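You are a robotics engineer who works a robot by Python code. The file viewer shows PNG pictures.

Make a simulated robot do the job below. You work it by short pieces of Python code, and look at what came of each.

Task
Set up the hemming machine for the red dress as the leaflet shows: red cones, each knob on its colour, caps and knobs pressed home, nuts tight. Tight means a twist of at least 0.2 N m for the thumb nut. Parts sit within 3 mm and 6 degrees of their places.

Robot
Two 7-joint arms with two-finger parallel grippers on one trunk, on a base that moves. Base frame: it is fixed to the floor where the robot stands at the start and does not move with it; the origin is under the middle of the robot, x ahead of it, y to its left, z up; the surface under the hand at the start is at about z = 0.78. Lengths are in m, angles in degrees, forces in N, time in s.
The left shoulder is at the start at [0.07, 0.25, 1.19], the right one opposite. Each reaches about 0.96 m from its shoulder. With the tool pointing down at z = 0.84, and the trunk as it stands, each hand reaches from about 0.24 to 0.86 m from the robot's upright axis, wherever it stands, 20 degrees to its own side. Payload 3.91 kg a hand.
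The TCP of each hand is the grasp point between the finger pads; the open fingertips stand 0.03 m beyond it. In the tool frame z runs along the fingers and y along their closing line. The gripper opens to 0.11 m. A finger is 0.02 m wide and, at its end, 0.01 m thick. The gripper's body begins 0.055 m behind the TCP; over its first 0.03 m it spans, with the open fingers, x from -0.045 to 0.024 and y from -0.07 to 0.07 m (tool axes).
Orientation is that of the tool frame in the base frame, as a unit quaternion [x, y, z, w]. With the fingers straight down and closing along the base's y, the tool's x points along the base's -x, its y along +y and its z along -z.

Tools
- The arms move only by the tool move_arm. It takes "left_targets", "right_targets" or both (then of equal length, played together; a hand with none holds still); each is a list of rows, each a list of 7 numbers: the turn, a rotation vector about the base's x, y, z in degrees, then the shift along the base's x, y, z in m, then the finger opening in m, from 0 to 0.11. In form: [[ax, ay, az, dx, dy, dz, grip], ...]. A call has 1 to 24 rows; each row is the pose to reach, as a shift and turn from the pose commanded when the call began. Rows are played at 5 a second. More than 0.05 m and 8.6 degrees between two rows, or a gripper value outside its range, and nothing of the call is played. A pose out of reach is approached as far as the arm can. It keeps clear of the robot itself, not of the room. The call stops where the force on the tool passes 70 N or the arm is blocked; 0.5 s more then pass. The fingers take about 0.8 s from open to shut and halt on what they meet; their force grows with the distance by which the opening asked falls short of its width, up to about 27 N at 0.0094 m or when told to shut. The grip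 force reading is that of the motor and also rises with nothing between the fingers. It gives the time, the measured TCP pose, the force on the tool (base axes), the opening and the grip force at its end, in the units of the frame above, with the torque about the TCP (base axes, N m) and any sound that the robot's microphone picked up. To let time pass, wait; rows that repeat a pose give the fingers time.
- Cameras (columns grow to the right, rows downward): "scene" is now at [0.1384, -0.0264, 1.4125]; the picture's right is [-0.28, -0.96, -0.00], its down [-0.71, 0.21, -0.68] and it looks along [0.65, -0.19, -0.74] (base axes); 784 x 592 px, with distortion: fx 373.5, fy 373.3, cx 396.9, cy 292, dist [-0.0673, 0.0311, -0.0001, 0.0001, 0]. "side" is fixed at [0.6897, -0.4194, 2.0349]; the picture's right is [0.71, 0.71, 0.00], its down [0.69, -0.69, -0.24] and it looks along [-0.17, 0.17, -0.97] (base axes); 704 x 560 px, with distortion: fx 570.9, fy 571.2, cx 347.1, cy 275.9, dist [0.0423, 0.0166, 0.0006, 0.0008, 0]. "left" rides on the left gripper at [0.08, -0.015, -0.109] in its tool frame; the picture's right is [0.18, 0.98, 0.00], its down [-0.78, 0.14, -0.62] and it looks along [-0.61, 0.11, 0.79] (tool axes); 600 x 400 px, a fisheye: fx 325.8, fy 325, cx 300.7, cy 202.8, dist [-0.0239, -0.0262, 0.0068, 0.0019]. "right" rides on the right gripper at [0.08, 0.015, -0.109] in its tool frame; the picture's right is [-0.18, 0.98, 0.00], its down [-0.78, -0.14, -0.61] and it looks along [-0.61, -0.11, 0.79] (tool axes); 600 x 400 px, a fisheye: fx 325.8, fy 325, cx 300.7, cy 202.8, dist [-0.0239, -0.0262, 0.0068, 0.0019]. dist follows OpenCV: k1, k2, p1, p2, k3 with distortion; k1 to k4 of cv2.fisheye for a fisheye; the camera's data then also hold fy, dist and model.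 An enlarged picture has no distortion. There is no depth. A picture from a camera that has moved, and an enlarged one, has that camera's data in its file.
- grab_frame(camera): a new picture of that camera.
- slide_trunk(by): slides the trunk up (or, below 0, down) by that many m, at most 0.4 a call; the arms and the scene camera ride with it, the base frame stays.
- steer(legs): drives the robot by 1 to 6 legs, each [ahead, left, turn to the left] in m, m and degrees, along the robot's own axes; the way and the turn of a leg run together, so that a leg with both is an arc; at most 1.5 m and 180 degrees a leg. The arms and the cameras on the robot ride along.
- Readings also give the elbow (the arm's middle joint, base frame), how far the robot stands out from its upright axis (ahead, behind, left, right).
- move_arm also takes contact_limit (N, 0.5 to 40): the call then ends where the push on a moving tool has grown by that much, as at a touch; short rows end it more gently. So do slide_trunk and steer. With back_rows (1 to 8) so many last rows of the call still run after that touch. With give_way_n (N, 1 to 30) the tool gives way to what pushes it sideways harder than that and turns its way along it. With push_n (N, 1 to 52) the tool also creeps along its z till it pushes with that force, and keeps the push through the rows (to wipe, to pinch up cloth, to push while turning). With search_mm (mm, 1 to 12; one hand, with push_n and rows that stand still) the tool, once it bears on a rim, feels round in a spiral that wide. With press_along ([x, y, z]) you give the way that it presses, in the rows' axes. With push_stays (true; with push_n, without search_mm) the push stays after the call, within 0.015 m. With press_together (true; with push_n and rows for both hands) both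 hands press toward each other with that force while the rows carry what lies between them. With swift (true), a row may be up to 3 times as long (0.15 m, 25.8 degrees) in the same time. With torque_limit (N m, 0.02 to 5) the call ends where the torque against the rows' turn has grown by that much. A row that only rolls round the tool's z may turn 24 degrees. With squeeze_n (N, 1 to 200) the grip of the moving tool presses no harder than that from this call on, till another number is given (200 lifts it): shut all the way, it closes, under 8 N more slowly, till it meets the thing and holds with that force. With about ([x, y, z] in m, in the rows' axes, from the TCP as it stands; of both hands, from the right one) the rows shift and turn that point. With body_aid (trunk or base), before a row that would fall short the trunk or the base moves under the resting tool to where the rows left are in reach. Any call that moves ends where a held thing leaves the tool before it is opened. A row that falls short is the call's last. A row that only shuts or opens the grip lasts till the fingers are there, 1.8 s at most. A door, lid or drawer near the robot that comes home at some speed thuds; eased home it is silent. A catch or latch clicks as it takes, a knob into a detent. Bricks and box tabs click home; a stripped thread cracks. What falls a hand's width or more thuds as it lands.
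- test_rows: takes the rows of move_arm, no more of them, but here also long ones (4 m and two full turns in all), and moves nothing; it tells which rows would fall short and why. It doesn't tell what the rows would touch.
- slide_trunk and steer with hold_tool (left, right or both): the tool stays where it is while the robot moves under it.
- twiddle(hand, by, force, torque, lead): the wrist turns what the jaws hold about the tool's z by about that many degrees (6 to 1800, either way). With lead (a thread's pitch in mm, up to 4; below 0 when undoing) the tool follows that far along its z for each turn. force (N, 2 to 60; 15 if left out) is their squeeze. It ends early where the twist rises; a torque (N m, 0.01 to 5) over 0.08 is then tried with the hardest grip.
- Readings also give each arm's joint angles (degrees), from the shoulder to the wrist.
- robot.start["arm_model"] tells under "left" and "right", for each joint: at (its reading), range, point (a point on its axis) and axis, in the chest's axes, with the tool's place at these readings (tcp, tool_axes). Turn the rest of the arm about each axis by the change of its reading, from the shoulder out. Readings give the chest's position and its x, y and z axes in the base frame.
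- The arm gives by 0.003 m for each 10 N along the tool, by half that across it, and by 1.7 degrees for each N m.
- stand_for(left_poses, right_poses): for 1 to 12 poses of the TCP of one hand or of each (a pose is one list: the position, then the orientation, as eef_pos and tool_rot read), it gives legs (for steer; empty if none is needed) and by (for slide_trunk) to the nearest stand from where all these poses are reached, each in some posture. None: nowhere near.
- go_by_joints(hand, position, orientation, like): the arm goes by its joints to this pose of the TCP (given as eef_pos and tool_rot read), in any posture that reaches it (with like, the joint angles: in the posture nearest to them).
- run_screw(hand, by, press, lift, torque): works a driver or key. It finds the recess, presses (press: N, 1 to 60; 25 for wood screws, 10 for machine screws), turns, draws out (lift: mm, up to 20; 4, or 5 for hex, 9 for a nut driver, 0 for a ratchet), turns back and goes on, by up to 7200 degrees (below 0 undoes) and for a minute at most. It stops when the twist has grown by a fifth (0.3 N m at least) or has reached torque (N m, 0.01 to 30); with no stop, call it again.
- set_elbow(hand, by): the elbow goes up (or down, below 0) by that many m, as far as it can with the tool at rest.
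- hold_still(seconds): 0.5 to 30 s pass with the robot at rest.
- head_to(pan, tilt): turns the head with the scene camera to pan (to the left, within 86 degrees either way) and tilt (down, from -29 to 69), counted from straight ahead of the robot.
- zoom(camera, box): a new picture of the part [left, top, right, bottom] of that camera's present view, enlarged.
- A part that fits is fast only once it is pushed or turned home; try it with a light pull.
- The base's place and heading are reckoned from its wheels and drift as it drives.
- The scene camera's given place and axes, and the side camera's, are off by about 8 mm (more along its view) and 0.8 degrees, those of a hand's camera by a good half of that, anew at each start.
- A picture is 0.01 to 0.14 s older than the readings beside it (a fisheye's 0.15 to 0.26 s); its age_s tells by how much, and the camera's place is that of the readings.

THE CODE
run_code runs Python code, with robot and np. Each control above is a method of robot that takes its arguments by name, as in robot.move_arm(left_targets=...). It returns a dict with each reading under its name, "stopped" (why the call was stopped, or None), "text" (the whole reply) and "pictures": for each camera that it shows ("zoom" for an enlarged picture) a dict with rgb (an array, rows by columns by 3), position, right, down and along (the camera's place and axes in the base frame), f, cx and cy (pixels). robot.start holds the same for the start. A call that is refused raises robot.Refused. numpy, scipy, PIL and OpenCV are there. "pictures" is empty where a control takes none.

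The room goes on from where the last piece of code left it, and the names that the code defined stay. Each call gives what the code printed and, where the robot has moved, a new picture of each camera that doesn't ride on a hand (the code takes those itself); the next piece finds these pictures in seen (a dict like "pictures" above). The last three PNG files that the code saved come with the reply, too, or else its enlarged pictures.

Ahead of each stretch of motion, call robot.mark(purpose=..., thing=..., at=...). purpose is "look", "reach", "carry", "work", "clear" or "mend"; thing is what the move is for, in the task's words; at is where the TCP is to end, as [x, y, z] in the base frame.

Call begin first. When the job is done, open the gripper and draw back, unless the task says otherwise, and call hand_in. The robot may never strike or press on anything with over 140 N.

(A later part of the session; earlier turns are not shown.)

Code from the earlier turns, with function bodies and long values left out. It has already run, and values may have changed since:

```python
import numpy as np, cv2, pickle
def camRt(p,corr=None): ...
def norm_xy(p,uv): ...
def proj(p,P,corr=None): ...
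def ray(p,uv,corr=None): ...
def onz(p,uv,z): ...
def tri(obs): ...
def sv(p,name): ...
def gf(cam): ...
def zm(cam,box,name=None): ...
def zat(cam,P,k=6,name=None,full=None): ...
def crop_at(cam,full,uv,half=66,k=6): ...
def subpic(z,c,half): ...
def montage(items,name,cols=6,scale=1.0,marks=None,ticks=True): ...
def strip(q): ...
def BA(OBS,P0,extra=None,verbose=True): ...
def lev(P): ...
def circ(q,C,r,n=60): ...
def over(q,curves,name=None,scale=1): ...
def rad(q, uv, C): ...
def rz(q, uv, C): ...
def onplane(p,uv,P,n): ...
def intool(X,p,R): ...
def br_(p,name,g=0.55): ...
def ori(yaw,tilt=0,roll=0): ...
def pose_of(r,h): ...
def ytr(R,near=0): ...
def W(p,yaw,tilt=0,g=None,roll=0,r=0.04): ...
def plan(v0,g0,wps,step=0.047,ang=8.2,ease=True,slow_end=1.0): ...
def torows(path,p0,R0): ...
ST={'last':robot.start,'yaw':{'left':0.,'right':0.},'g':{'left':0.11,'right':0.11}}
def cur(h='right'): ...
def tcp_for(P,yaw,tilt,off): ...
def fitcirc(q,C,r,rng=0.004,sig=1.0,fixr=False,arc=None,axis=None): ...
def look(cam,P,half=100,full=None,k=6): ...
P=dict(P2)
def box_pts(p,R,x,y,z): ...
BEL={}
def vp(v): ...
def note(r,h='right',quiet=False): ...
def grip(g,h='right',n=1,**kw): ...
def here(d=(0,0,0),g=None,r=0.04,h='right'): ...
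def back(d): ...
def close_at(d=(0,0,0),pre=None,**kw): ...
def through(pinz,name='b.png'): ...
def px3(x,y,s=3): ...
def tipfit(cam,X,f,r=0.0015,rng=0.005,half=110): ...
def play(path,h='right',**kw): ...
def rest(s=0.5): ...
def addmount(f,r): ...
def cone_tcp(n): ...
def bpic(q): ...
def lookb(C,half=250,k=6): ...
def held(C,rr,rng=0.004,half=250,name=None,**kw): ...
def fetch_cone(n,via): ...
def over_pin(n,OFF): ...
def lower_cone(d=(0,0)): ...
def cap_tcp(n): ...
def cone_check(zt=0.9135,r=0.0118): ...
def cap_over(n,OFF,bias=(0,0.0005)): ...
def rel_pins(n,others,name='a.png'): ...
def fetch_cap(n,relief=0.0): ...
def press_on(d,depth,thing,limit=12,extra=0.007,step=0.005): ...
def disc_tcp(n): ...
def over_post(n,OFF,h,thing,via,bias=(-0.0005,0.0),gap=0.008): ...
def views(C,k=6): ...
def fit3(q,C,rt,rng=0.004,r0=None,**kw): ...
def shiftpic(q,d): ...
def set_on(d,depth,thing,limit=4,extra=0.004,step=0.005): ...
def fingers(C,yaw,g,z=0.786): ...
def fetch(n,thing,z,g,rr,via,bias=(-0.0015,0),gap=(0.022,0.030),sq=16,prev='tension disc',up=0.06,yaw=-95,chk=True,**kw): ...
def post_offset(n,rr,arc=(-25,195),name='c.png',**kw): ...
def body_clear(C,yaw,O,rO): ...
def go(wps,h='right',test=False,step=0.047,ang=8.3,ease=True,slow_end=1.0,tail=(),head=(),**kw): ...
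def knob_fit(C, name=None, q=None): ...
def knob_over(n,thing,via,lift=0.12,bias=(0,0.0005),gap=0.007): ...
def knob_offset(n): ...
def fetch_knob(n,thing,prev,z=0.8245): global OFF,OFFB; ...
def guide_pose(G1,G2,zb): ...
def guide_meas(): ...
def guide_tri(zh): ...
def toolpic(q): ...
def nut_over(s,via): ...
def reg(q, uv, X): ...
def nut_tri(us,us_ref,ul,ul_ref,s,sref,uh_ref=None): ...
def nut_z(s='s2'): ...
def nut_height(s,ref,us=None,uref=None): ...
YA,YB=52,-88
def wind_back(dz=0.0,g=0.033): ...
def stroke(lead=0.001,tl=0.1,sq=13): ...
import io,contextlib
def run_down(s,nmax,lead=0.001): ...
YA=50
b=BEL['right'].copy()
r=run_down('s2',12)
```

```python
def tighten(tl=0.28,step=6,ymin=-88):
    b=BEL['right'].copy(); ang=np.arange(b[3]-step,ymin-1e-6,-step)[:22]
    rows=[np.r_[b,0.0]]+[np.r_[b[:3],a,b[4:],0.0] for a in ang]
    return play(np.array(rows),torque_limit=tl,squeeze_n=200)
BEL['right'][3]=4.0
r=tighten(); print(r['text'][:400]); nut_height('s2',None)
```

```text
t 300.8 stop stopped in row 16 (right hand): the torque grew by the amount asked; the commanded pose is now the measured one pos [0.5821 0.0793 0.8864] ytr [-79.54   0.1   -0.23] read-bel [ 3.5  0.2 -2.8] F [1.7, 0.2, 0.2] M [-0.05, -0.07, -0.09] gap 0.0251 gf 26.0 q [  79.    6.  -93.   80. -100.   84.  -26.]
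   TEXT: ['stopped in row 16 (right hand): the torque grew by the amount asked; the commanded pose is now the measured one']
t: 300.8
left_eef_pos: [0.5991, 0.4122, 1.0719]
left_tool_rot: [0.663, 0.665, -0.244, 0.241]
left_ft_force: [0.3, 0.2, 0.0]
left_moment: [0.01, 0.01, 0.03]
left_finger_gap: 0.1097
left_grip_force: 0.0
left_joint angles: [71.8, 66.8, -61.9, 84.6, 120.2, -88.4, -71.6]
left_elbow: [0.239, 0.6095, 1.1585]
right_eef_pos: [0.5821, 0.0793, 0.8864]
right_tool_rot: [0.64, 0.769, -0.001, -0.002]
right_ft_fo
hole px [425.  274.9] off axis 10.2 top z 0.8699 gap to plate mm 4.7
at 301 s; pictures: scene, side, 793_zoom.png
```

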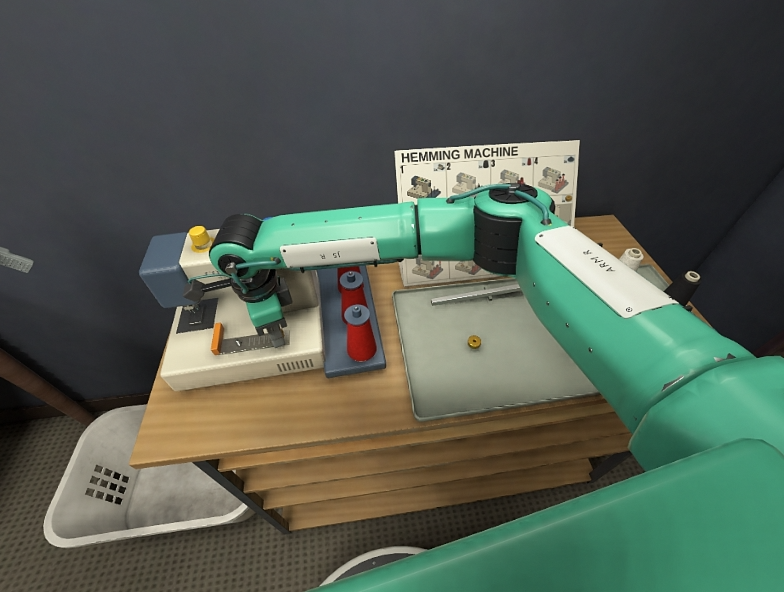

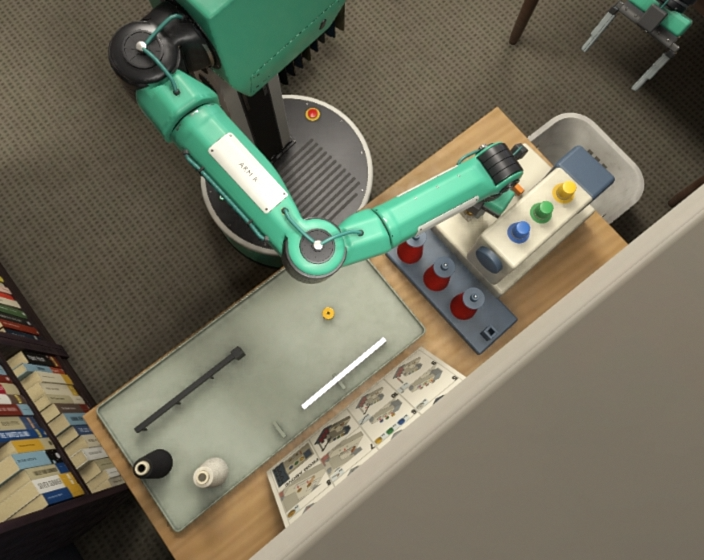

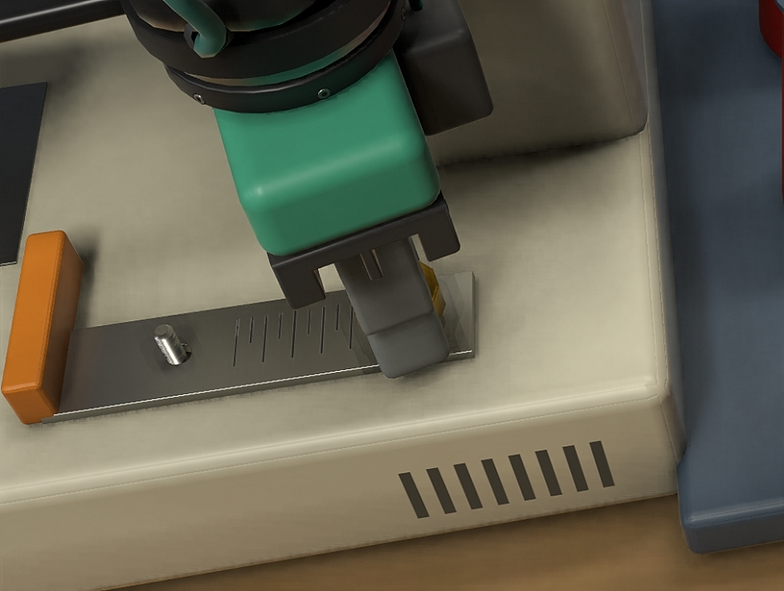

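```python
BEL['right'][3]=cur()[3]
YA=10; r=wind_back(); YA=50
q0=zat('scene',P['s2'],6); nut_height('s2',None)
r=tighten(0.3,step=3,ymin=-45)
q1=zat('scene',P['s2'],6)
a=subpic(q0,proj(q0,P['s2']),70); b=subpic(q1,proj(q1,P['s2']),70); montage([('before',a),('after',b)],'a.png',cols=2,scale=4)
```

```text
t 302.5 stop None pos [0.5818 0.0791 0.8868] ytr [10.78  0.37 -0.31] read-bel [ 3.2 -0.  -2.4] F [0.2, 0.3, 0.0] M [0.0, -0.02, 0.06] gap 0.0336 gf 0.0 q [  82.    6.  -97.   80.  -97.   81. -116.]
hole px [394.8 292.5] off axis 0.2 top z 0.8672 gap to plate mm 2.0
t 304.4 stop stopped in row 4 (right hand): the torque grew by the amount asked; the commanded pose is now the measured one pos [0.5816 0.0788 0.8868] ytr [ 3.44  0.46 -0.22] read-bel [ 3.  -0.3 -2.4] F [-0.3, -1.0, 0.2] M [0.1, 0.01, -0.13] gap 0.0253 gf 26.8 q [  81.    6.  -97.   80.  -97.   81. -108.]
   TEXT: ['stopped in row 4 (right hand): the torque grew by the amount asked; the commanded pose is now the measured one']
at 304 s; pictures: scene, side, a.png
```

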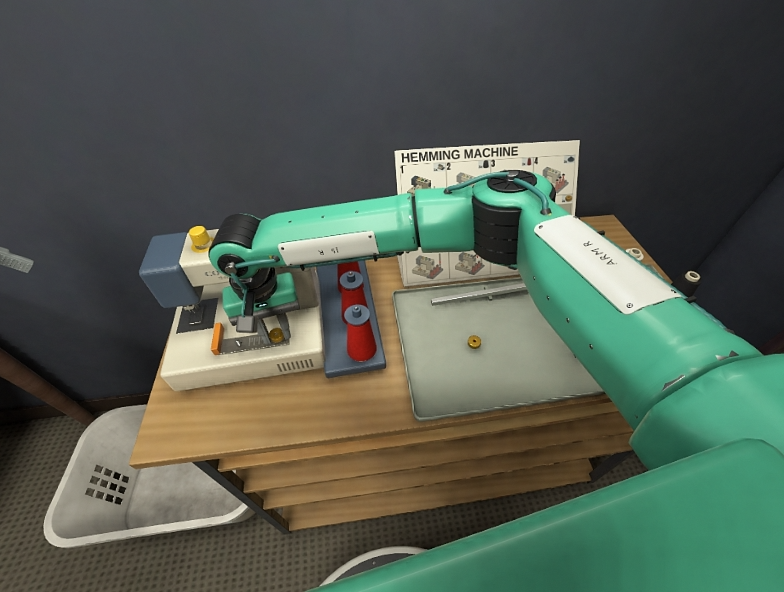

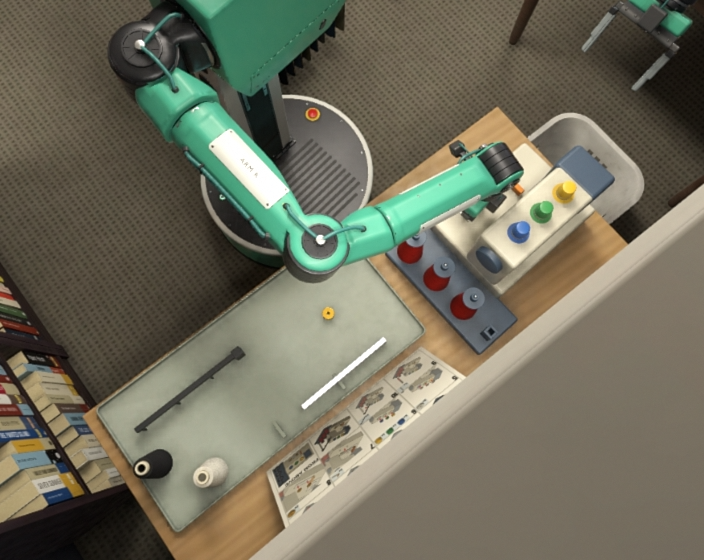

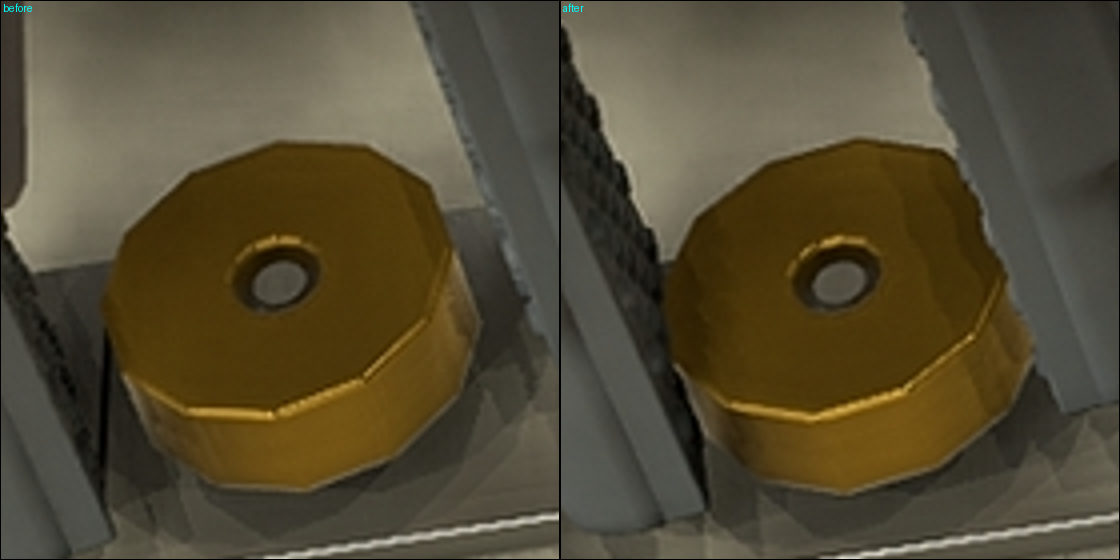

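```python
BEL['right'][3]=cur()[3]; b=BEL['right'].copy()
r=play(np.array([np.r_[b[:3],b[3]-a,b[4:],0.0] for a in (2,4,6,7)]),torque_limit=0.6)
print(r['right_moment'])
```

```text
t 306.1 stop None pos [0.5816 0.0789 0.8868] ytr [-2.75  0.68 -0.36] read-bel [ 3.  -0.2 -2.4] F [0.7, -1.2, 0.5] M [0.01, -0.01, 0.25] gap 0.0253 gf 27.0 q [  81.    6.  -96.   80.  -97.   82. -102.]
[0.01, -0.01, 0.25]
at 306 s; pictures: scene, side
```

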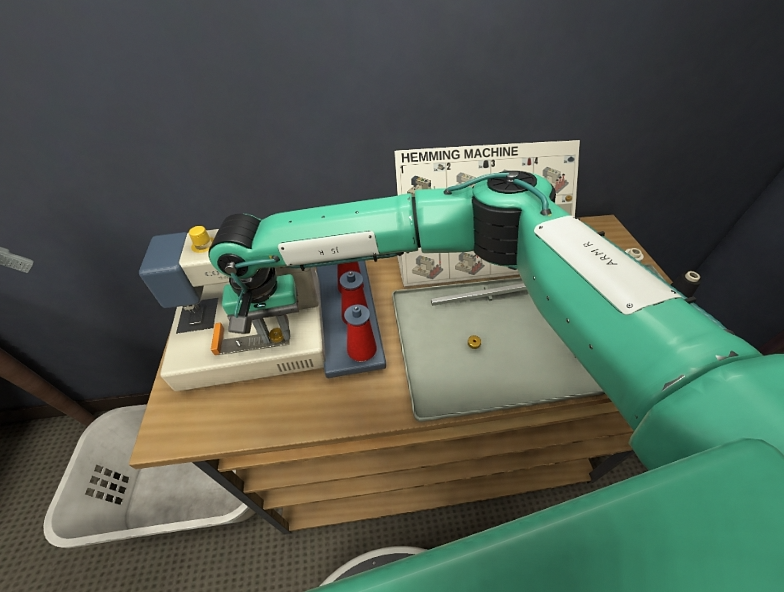

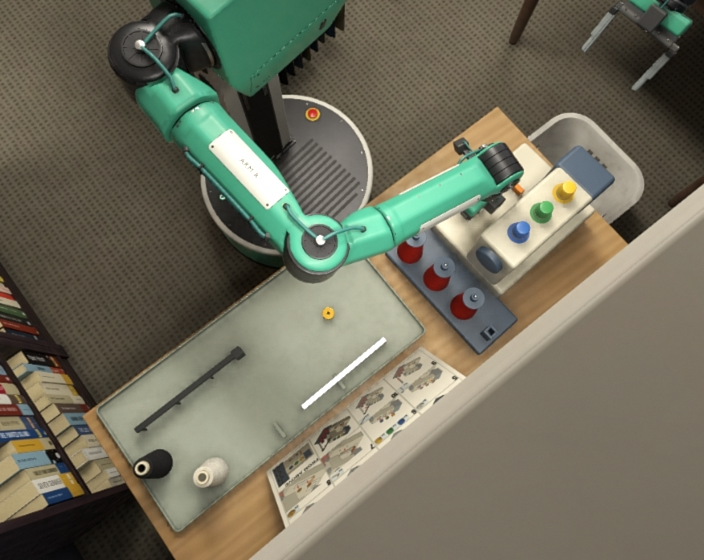

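```python
b=BEL['right'].copy(); q0=zat('scene',P['s2'],6)
r=play(np.array([np.r_[b[:3],b[3]-a,b[4:],0.0] for a in (3,7,11,15)]),torque_limit=0.3)
print(r['right_moment'])
q1=zat('scene',P['s2'],6)
a=subpic(q0,proj(q0,P['s2']),70); b_=subpic(q1,proj(q1,P['s2']),70); montage([('before',a),('after',b_)],'a.png',cols=2,scale=4)
```

```text
t 307.3 stop None pos [0.5814 0.0791 0.8869] ytr [-17.83   0.53  -0.32] read-bel [ 2.8 -0.  -2.3] F [1.0, -0.6, -0.5] M [0.04, -0.03, 0.29] gap 0.0253 gf 27.0 q [ 81.   6. -96.  80. -97.  82. -87.]
[0.04, -0.03, 0.29]
at 307 s; pictures: scene, side, a.png
```

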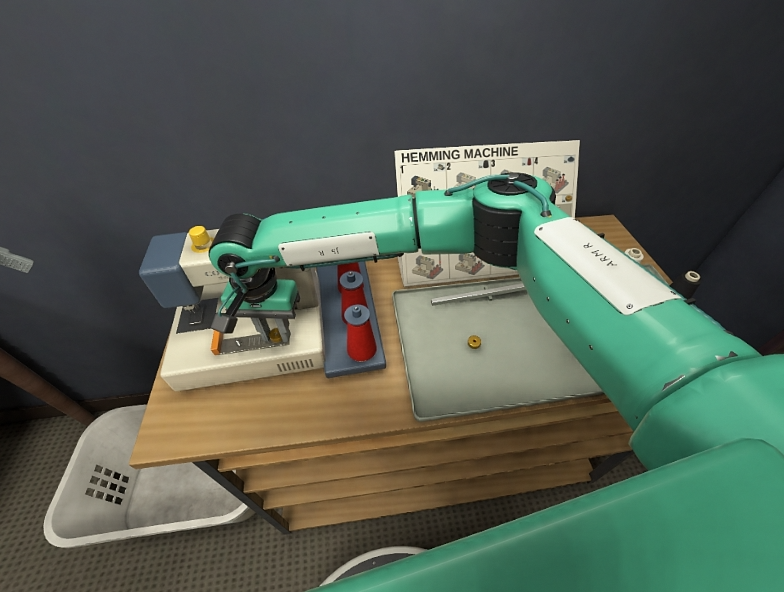

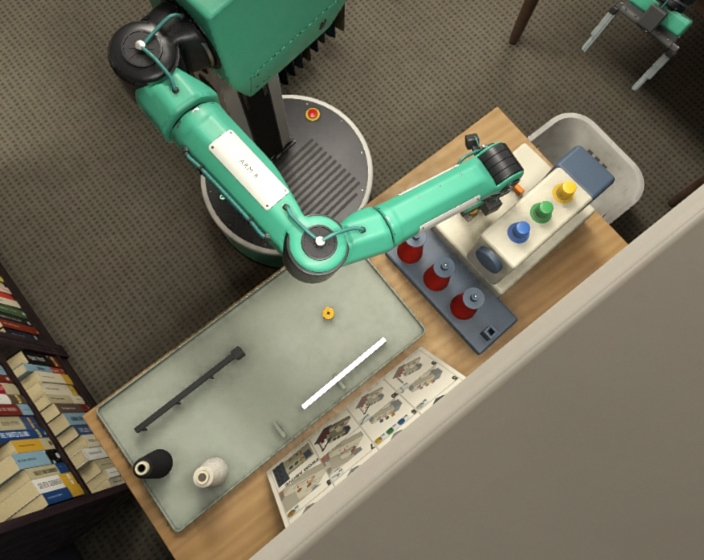

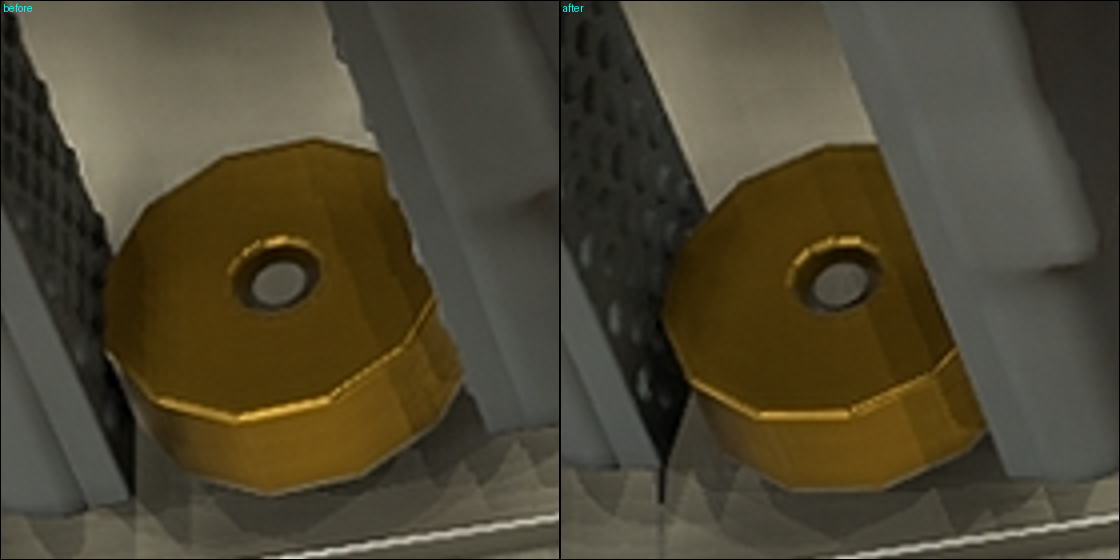

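```python
robot.mark(purpose='clear',thing='thumb nut',at=(BEL['right'][:3]+[0,0,0.06]).tolist())
grip(0.036)
BEL['right'][2]-=0.0012
tg=np.r_[P['n2'][:2]+[-0.0025,0.001],0.8190]
wps=[here([-0.006,0,0.085],r=0.04),W([0.50,-0.06,1.02],-14,0,0.038,r=0.08),W(tg+[0,0,0.12],-10,0,0.038,r=0.06),W(tg,-10,0,0.038)]
robot.mark(purpose='reach',thing='thumb nut',at=tg.tolist())
r=go(wps,step=0.046,slow_end=0.35,tail=[None])
o=held(P['n2'],0.0123,0.005,name='a.png'); zat('left',P['s2'],6,'b.png'); zat('scene',P['s2'],6,'c.png')
```

```text
t 308.1 stop None pos [0.5813 0.08   0.8868] ytr [-18.53   0.04  -0.47] read-bel [ 2.7  0.9 -2.4] F [-0.4, 0.0, 0.3] M [-0.01, 0.02, 0.05] gap 0.0364 gf 0.0 q [ 81.   6. -96.  80. -98.  82. -86.]
t 311.5 stop None pos [ 0.5113 -0.2927  0.8192] ytr [-10.1    0.34  -0.03] read-bel [3.2 0.1 0.2] F [-0.5, 0.1, 0.3] M [0.02, -0.01, 0.01] gap 0.0376 gf 0.1 q [  74.   56.  -99.  109. -106.   72. -114.]
seen [ 0.5073 -0.2919  0.7982] d [-3.3  1.9  0. ] r 0.0124 score 1.31 tool [0.001  0.0007 0.0208]
at 312 s; pictures: scene, side, a.png, b.png, c.png
```

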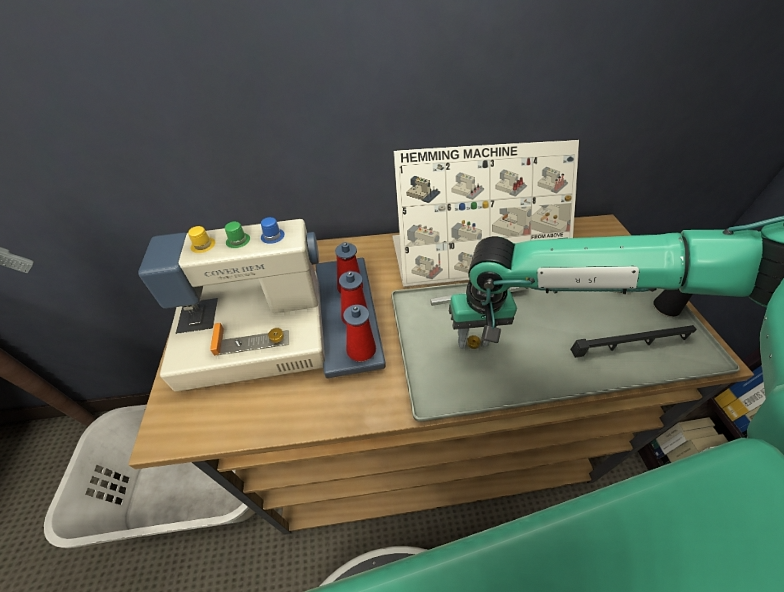

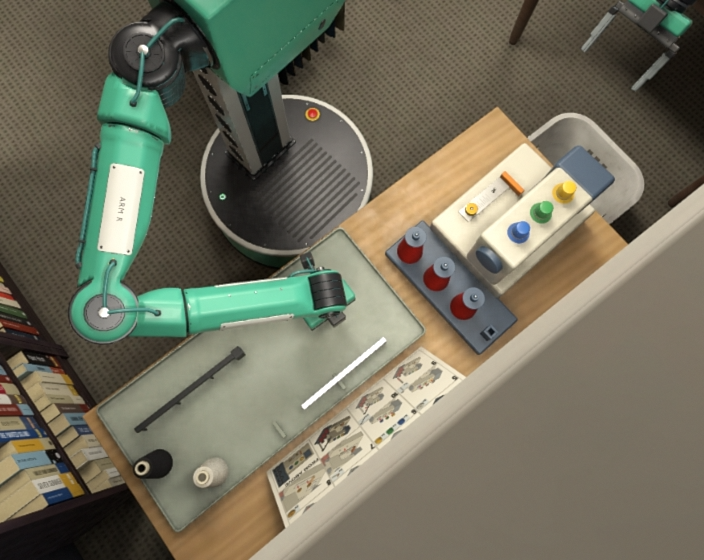

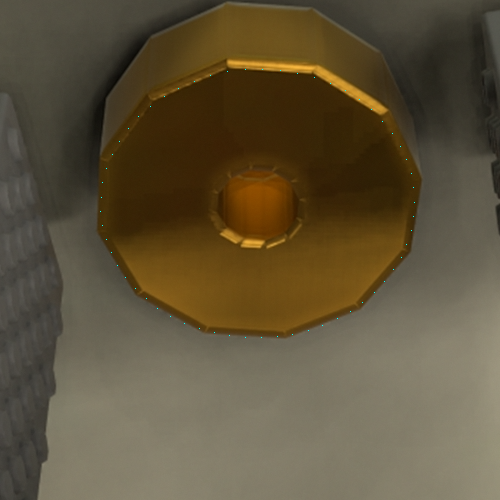

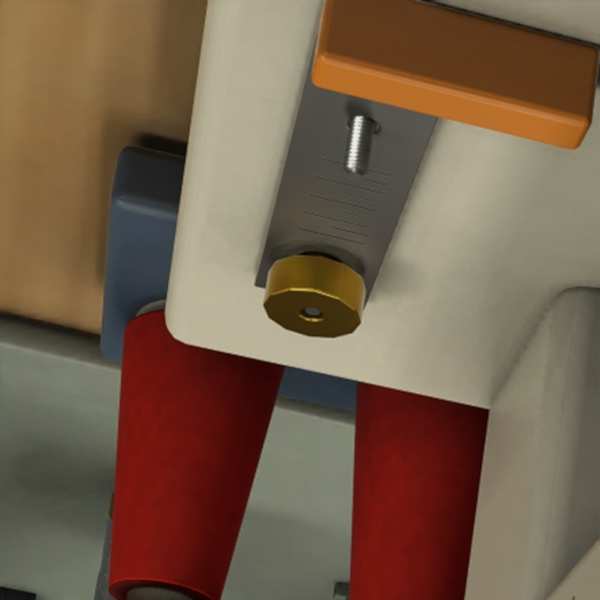

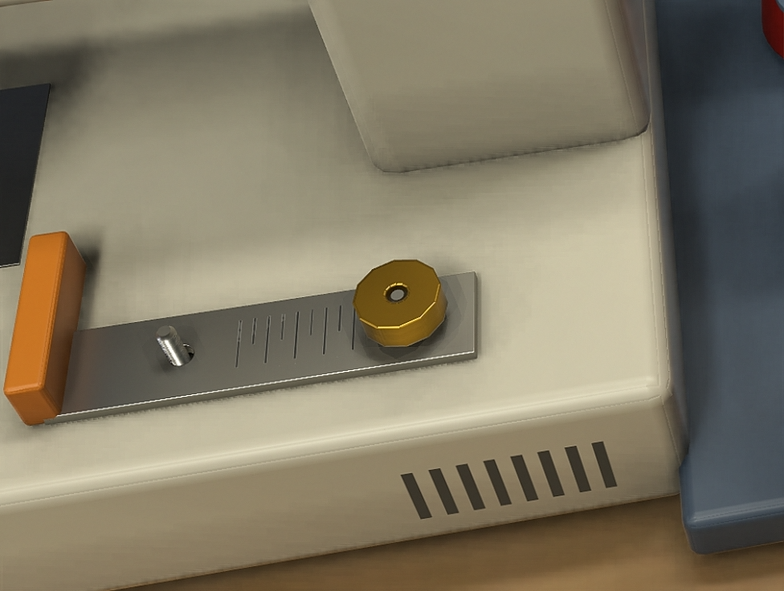

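```python
r=close_at([-0.001,0,-0.0005],squeeze_n=16); assert 0.022<r['right_finger_gap']<0.028
OFF=held(P['n2']+[-0.003,0.002,0],0.0123,0.004); NY=48
tg=tcp_for(P['s1']+[-0.0022,0.0012,0.014+0.009],NY,0,OFF); print(tg)
wps=[here([0,0,0.11],r=0.06),W([0.50,-0.07,1.03],15,0,r=0.08),W(tg+[-0.015,0,0.07],NY,0,r=0.04),W(tg+[0,0,0.02],NY,0,r=0.012),W(tg,NY,0)]
go(wps,test=True)
robot.mark(purpose='carry',thing='thumb nut',at=tg.tolist())
r=go(wps,step=0.045,slow_end=0.35,tail=[None])
qs=zat('scene',P['s1'],6,'a.png'); ql=zat('left',P['s1'],6,'b.png'); qh=bpic(zat('right',P['s1'],4,'c.png'))
```

```text
t 312.6 stop None pos [ 0.5099 -0.2929  0.8186] ytr [-9.99  0.55 -0.28] read-bel [ 2.8 -0.1  0.1] F [1.1, -0.2, -0.3] M [0.03, -0.02, 0.05] gap 0.0262 gf 15.4 q [  74.   56.  -99.  109. -106.   72. -114.]
seen [ 0.508  -0.2921  0.7982] d [ 0.5 -0.3  0. ] r 0.01263 score 1.28 tool [-0.0008  0.0008  0.0203]
[0.5841 0.1478 0.9099]
15 rows: every row is in reach
t 316.5 stop None pos [0.5878 0.1472 0.908 ] ytr [48.05  0.3  -0.12] read-bel [ 3.7 -0.6 -1.9] F [0.5, 0.0, -0.6] M [0.01, 0.02, 0.01] gap 0.0262 gf 15.3 q [  82.   -4.  -95.   69.  -96.   83. -154.]
at 316 s; pictures: scene, side, a.png, b.png, c.png
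```

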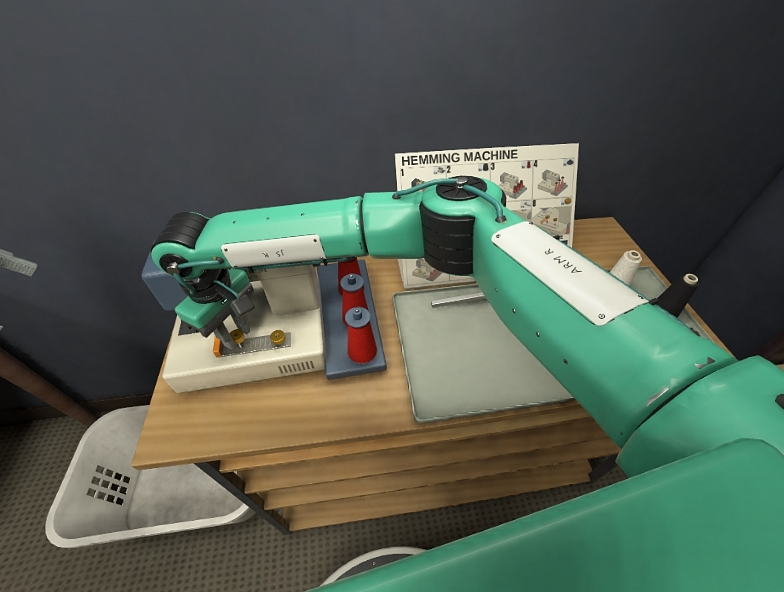

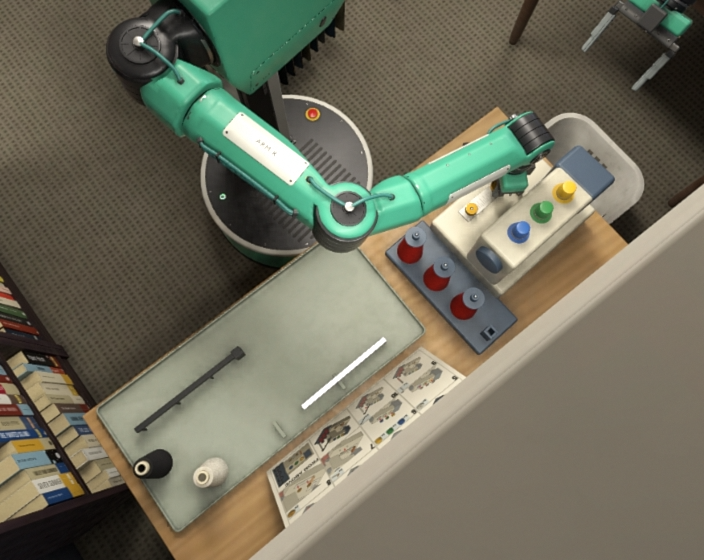

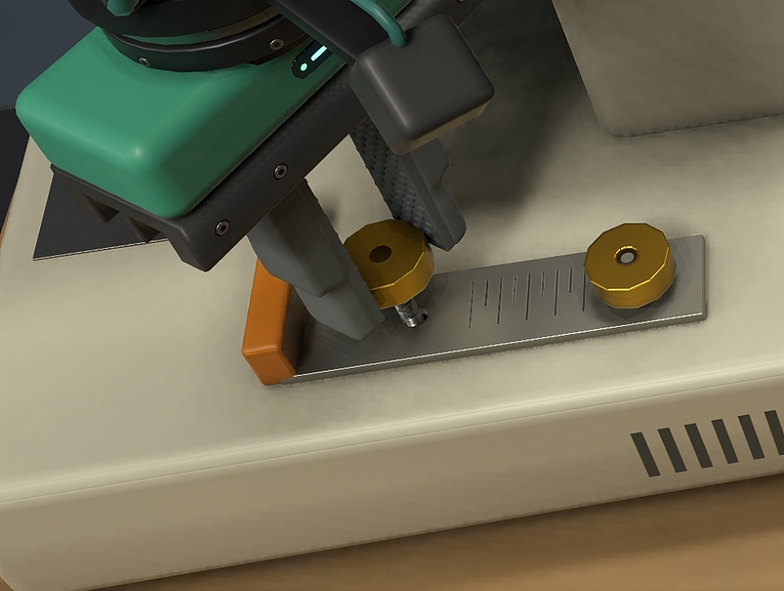

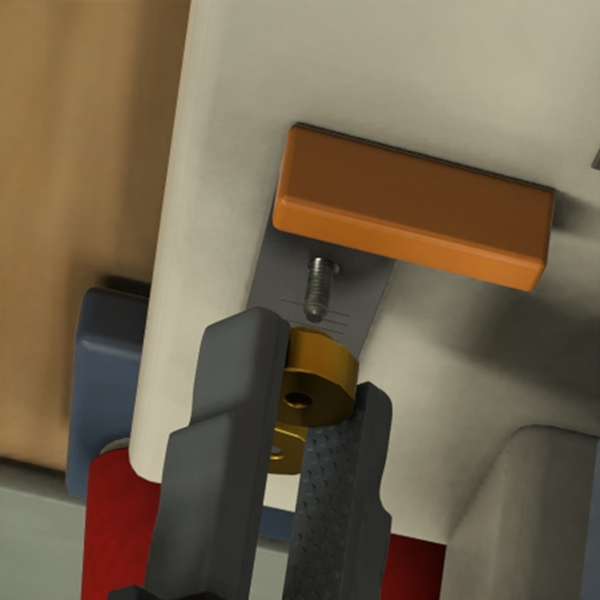

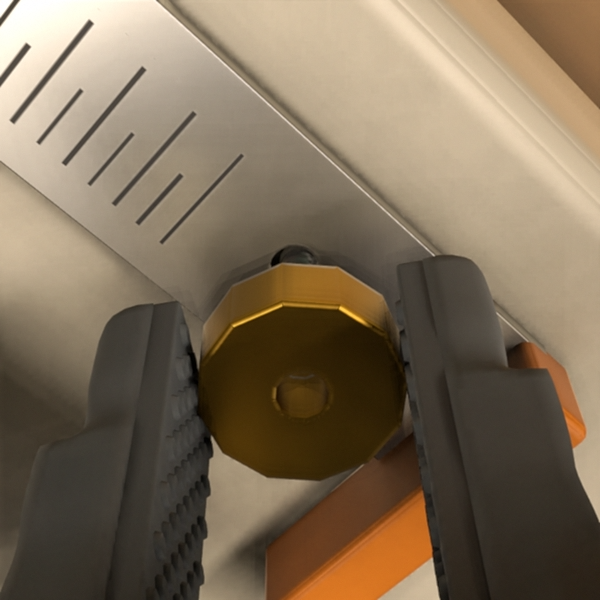

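```python
a=reg(qs,(627.5,257.5),P['s2']); b=reg(ql,(313.5,316),P['s1'])
X,e=tri([(a,(380.5,254)),(b,(297,400))]); print('needed',((P['s1']-X)*1000).round(1),e)
s1_=subpic(qs,(390,280),60); s2_=subpic(ql,(305,355),60); s3_=subpic(qs,(627,257),60)
montage([('a',s1_),('b',s2_),('c',s3_)],'a.png',cols=3,scale=3.5,marks={'a':[(380.5-330,254-220),proj(a,P['s1']-[0,0,0.0145])-[330,220]],'b':[(313.5-245,316-295),(297-245,400-295)],'c':[(60.5,60.5)]})
```

```text
needed [  0.9   1.2 -21.6] [np.float64(0.1), np.float64(0.1)]
at 316 s; pictures: a.png
```

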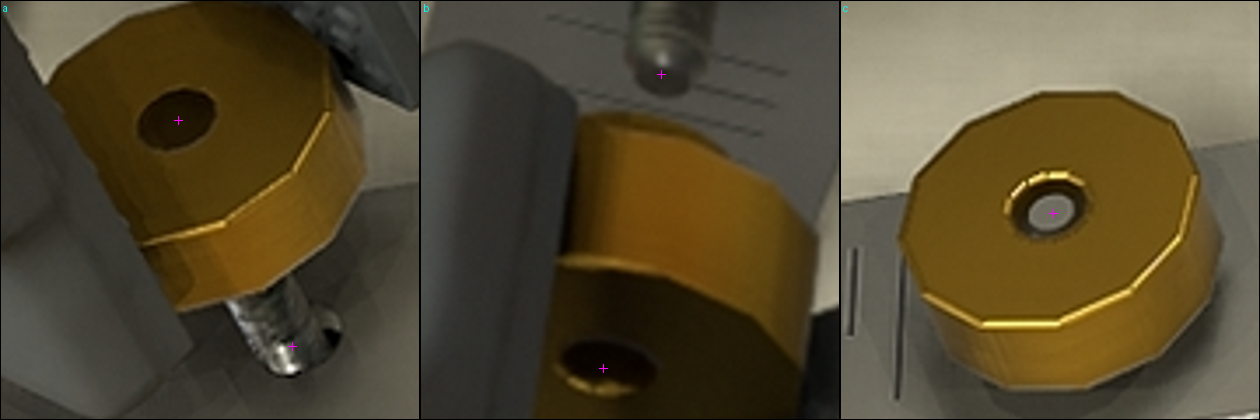

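```python
robot.mark(purpose='carry',thing='thumb nut',at=(BEL['right'][:3]+[0.0009,0.0012,-0.017]).tolist())
b=BEL['right'].copy(); z0=cur()[2]
path=np.array([np.r_[b[:3]+[0.0009,0.0012,dz],b[3:],0] for dz in (-0.001,-0.003,-0.006,-0.009,-0.013,-0.017,-0.020)])
r=play(path,contact_limit=4); print('down',z0-cur()[2])
qs=zat('scene',P['s1'],6,'a.png'); ql=zat('left',P['s1'],6,'b.png')
```

```text
t 318.5 stop stopped in row 7 (right hand): the force on the tool changed by as much as was asked; the commanded pose now lies on the row's line, as far along as the tool got pos [0.5882 0.1495 0.8928] ytr [47.9   0.45 -0.17] read-bel [ 3.2  0.5 -1.9] F [-1.5, -0.7, 1.7] M [-0.02, 0.04, 0.0] gap 0.0262 gf 15.2 q [  80.   -5.  -96.   68.  -97.   82. -154.]
   TEXT: ["stopped in row 7 (right hand): the force on the tool changed by as much as was asked; the commanded pose now lies on the row's line, as far along as the tool got"]
down 0.015199999999999991
at 319 s; pictures: scene, side, a.png, b.png
```

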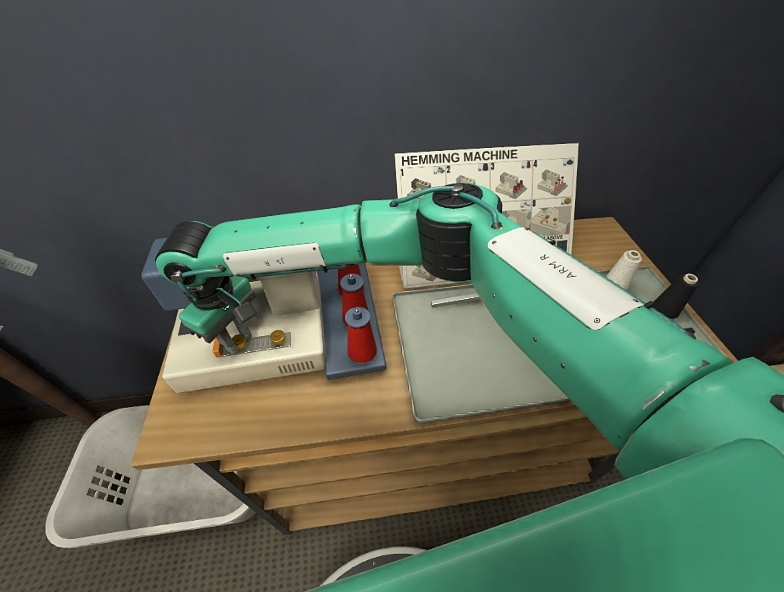

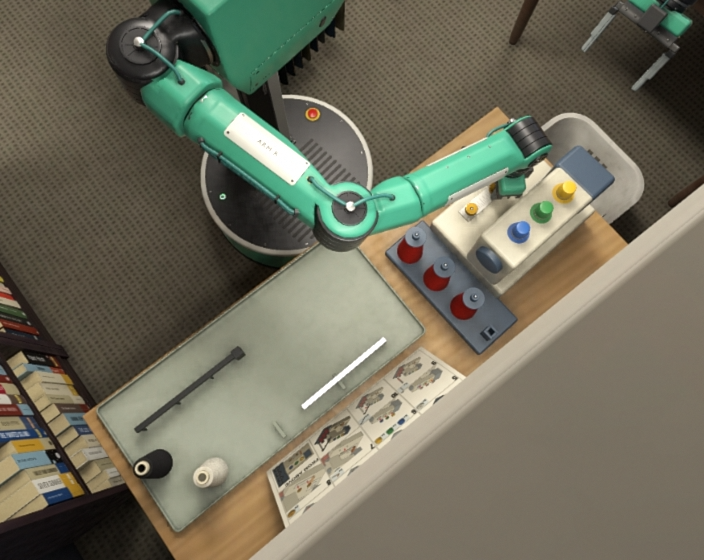

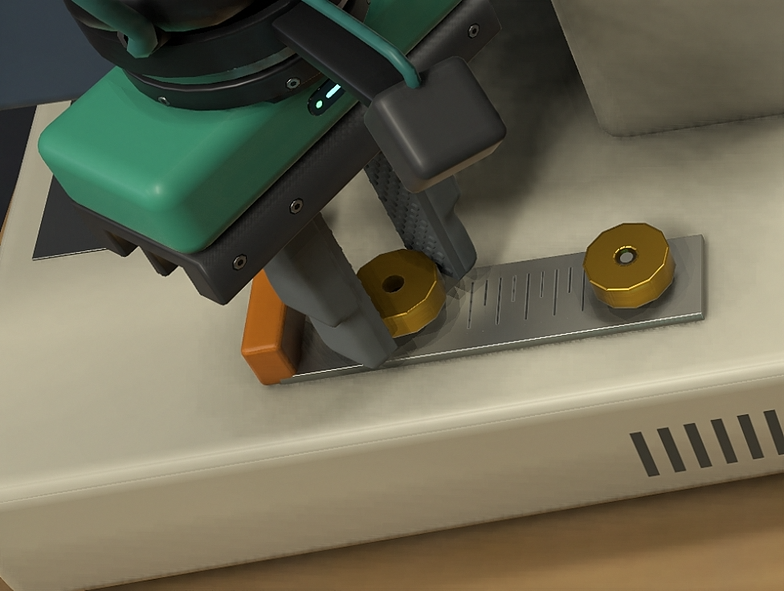

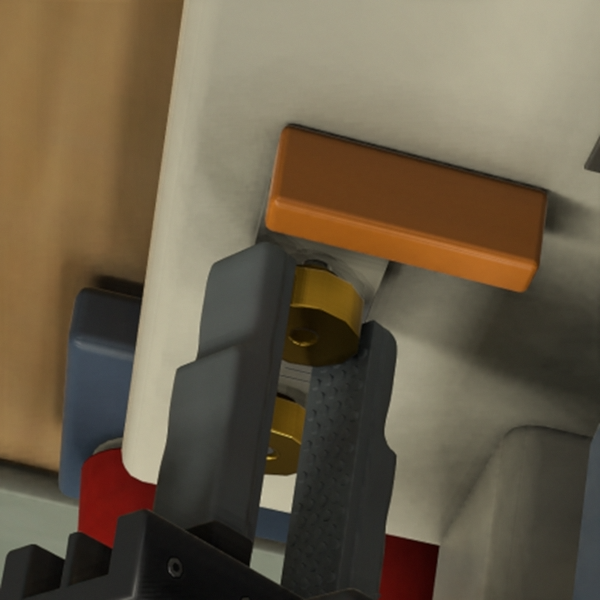

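```python
robot.mark(purpose='work',thing='thumb nut',at=(BEL['right'][:3]+[0,0,-0.006]).tolist())
b=BEL['right'].copy(); b[:2]+=[-0.0002,-0.0001]; z0=cur()[2]
path=np.array([np.r_[b[:3],a,b[4:],0] for a in (44,26,6,-14,-34,-54,-74,-88)])
r=play(path,push_n=5); BEL['right'][:2]=b[:2]; print('sank',z0-cur()[2])
assert not r['stopped']
YA=50; r=wind_back(); nut_height('s1',None)
r=run_down('s1',3); zat('scene',P['s1'],6,'a.png')
```

```text
t 320.6 stop None pos [0.5878 0.1499 0.8913] ytr [-88.06   0.49  -0.15] read-bel [ 3.2  0.5 -1.9] F [0.5, 2.6, 4.4] M [0.01, 0.04, -0.01] gap 0.0262 gf 15.1 q [  78.   -4.  -92.   68. -101.   84.  -19.]
sank 0.0015000000000000568
t 322.9 stop None pos [0.5873 0.1492 0.8913] ytr [50.16  0.36  0.04] read-bel [ 2.5  0.3 -1.9] F [-0.3, -0.7, 0.3] M [0.02, -0.03, 0.02] gap 0.0333 gf 0.0 q [  81.   -5.  -97.   68.  -96.   81. -157.]
hole px [393.2 284.5] off axis 0.2 top z 0.8712 gap to plate mm 6.0
0 t 325.0 yaw -88 F [0.1, 3.1, 0.3] M [0.04, 0.0, 0.01] gap 0.0256 z 0.8909 None []
hole px [392.3 284.9] off axis 0.2 top z 0.8709 gap to plate mm 5.7
1 t 329.2 yaw -88 F [-1.8, 3.4, 0.5] M [0.04, -0.03, 0.04] gap 0.0265 z 0.8897 None []
hole px [391.7 284.5] off axis 0.2 top z 0.8704 gap to plate mm 5.2
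2 t 333.5 yaw -88 F [0.6, 3.3, -0.6] M [0.13, -0.09, 0.0] gap 0.0259 z 0.8909 None []
hole px [391.8 287.5] off axis 0.2 top z 0.8701 gap to plate mm 4.9
at 336 s; pictures: scene, side, a.png
```

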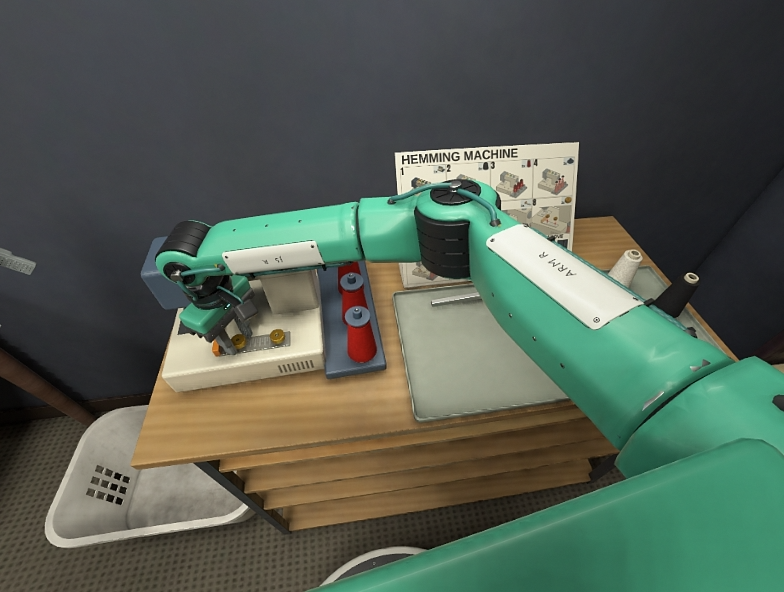

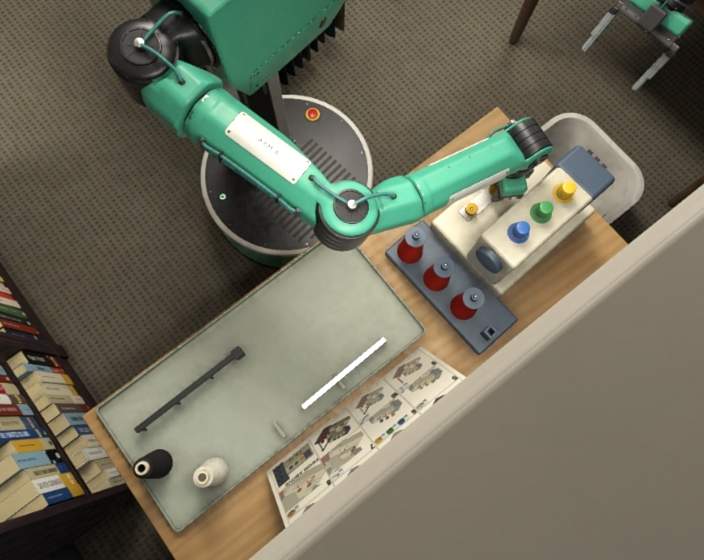

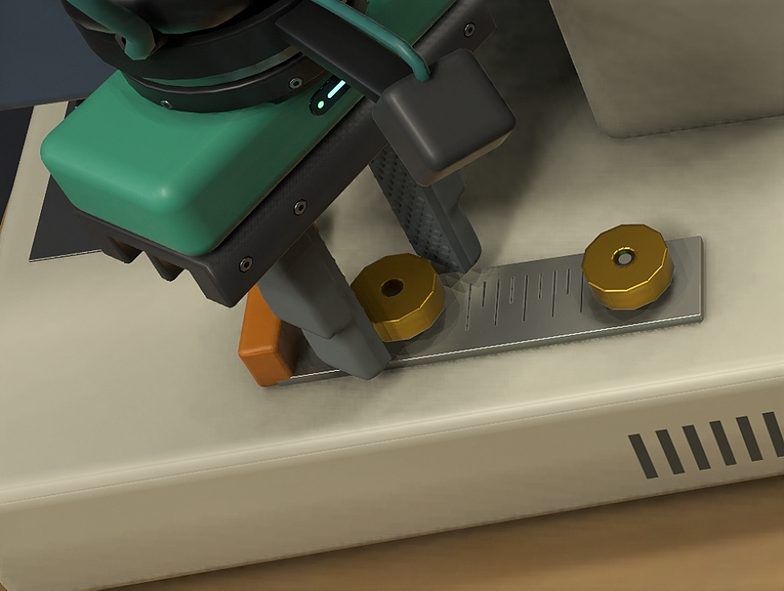

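```python
r=run_down('s1',10); zat('scene',P['s1'],6,'a.png'); print(BEL['right'],cur())
```

```text
0 t 337.9 yaw -88 F [1.2, 2.5, -0.1] M [0.06, -0.06, 0.05] gap 0.0257 z 0.8897 None []
hole px [394.2 286. ] off axis 0.2 top z 0.8697 gap to plate mm 4.5
1 t 342.4 yaw -88 F [2.5, 3.4, -0.5] M [0.05, 0.01, 0.05] gap 0.0261 z 0.8883 None []
hole px [394.3 286.2] off axis 0.2 top z 0.8694 gap to plate mm 4.2
2 t 346.6 yaw -88 F [-0.5, 3.5, 0.1] M [0.12, -0.12, 0.06] gap 0.0259 z 0.8872 None []
hole px [393.2 287.5] off axis 0.1 top z 0.8689 gap to plate mm 3.7
3 t 351.0 yaw -88 F [-0.3, 3.7, -0.7] M [0.04, -0.04, 0.01] gap 0.0261 z 0.888 None []
hole px [393.6 288.1] off axis 0.2 top z 0.8685 gap to plate mm 3.3
4 t 355.0 yaw -88 F [-2.7, 0.0, 3.1] M [0.03, 0.01, 0.05] gap 0.0263 z 0.8888 None []
hole px [395.8 289.1] off axis 0.1 top z 0.868 gap to plate mm 2.8
5 t 359.5 yaw -88 F [2.8, 6.5, -0.6] M [0.07, -0.09, 0.06] gap 0.0259 z 0.8866 None []
hole px [395.1 290.9] off axis 0.2 top z 0.8676 gap to plate mm 2.4
6 t 364.6 yaw -27 F [-2.1, -0.1, -0.4] M [0.04, 0.05, -0.08] gap 0.0258 z 0.8874 stopped in row 6 (right hand): the torque grew by the amount asked; the commanded pose is now the measured one []
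[  0.5848   0.1489   0.8896 -26.9796   0.       0.    ] [  0.5872   0.1485   0.8874 -26.7118   0.393   -0.3289]
at 365 s; pictures: scene, side, a.png
```

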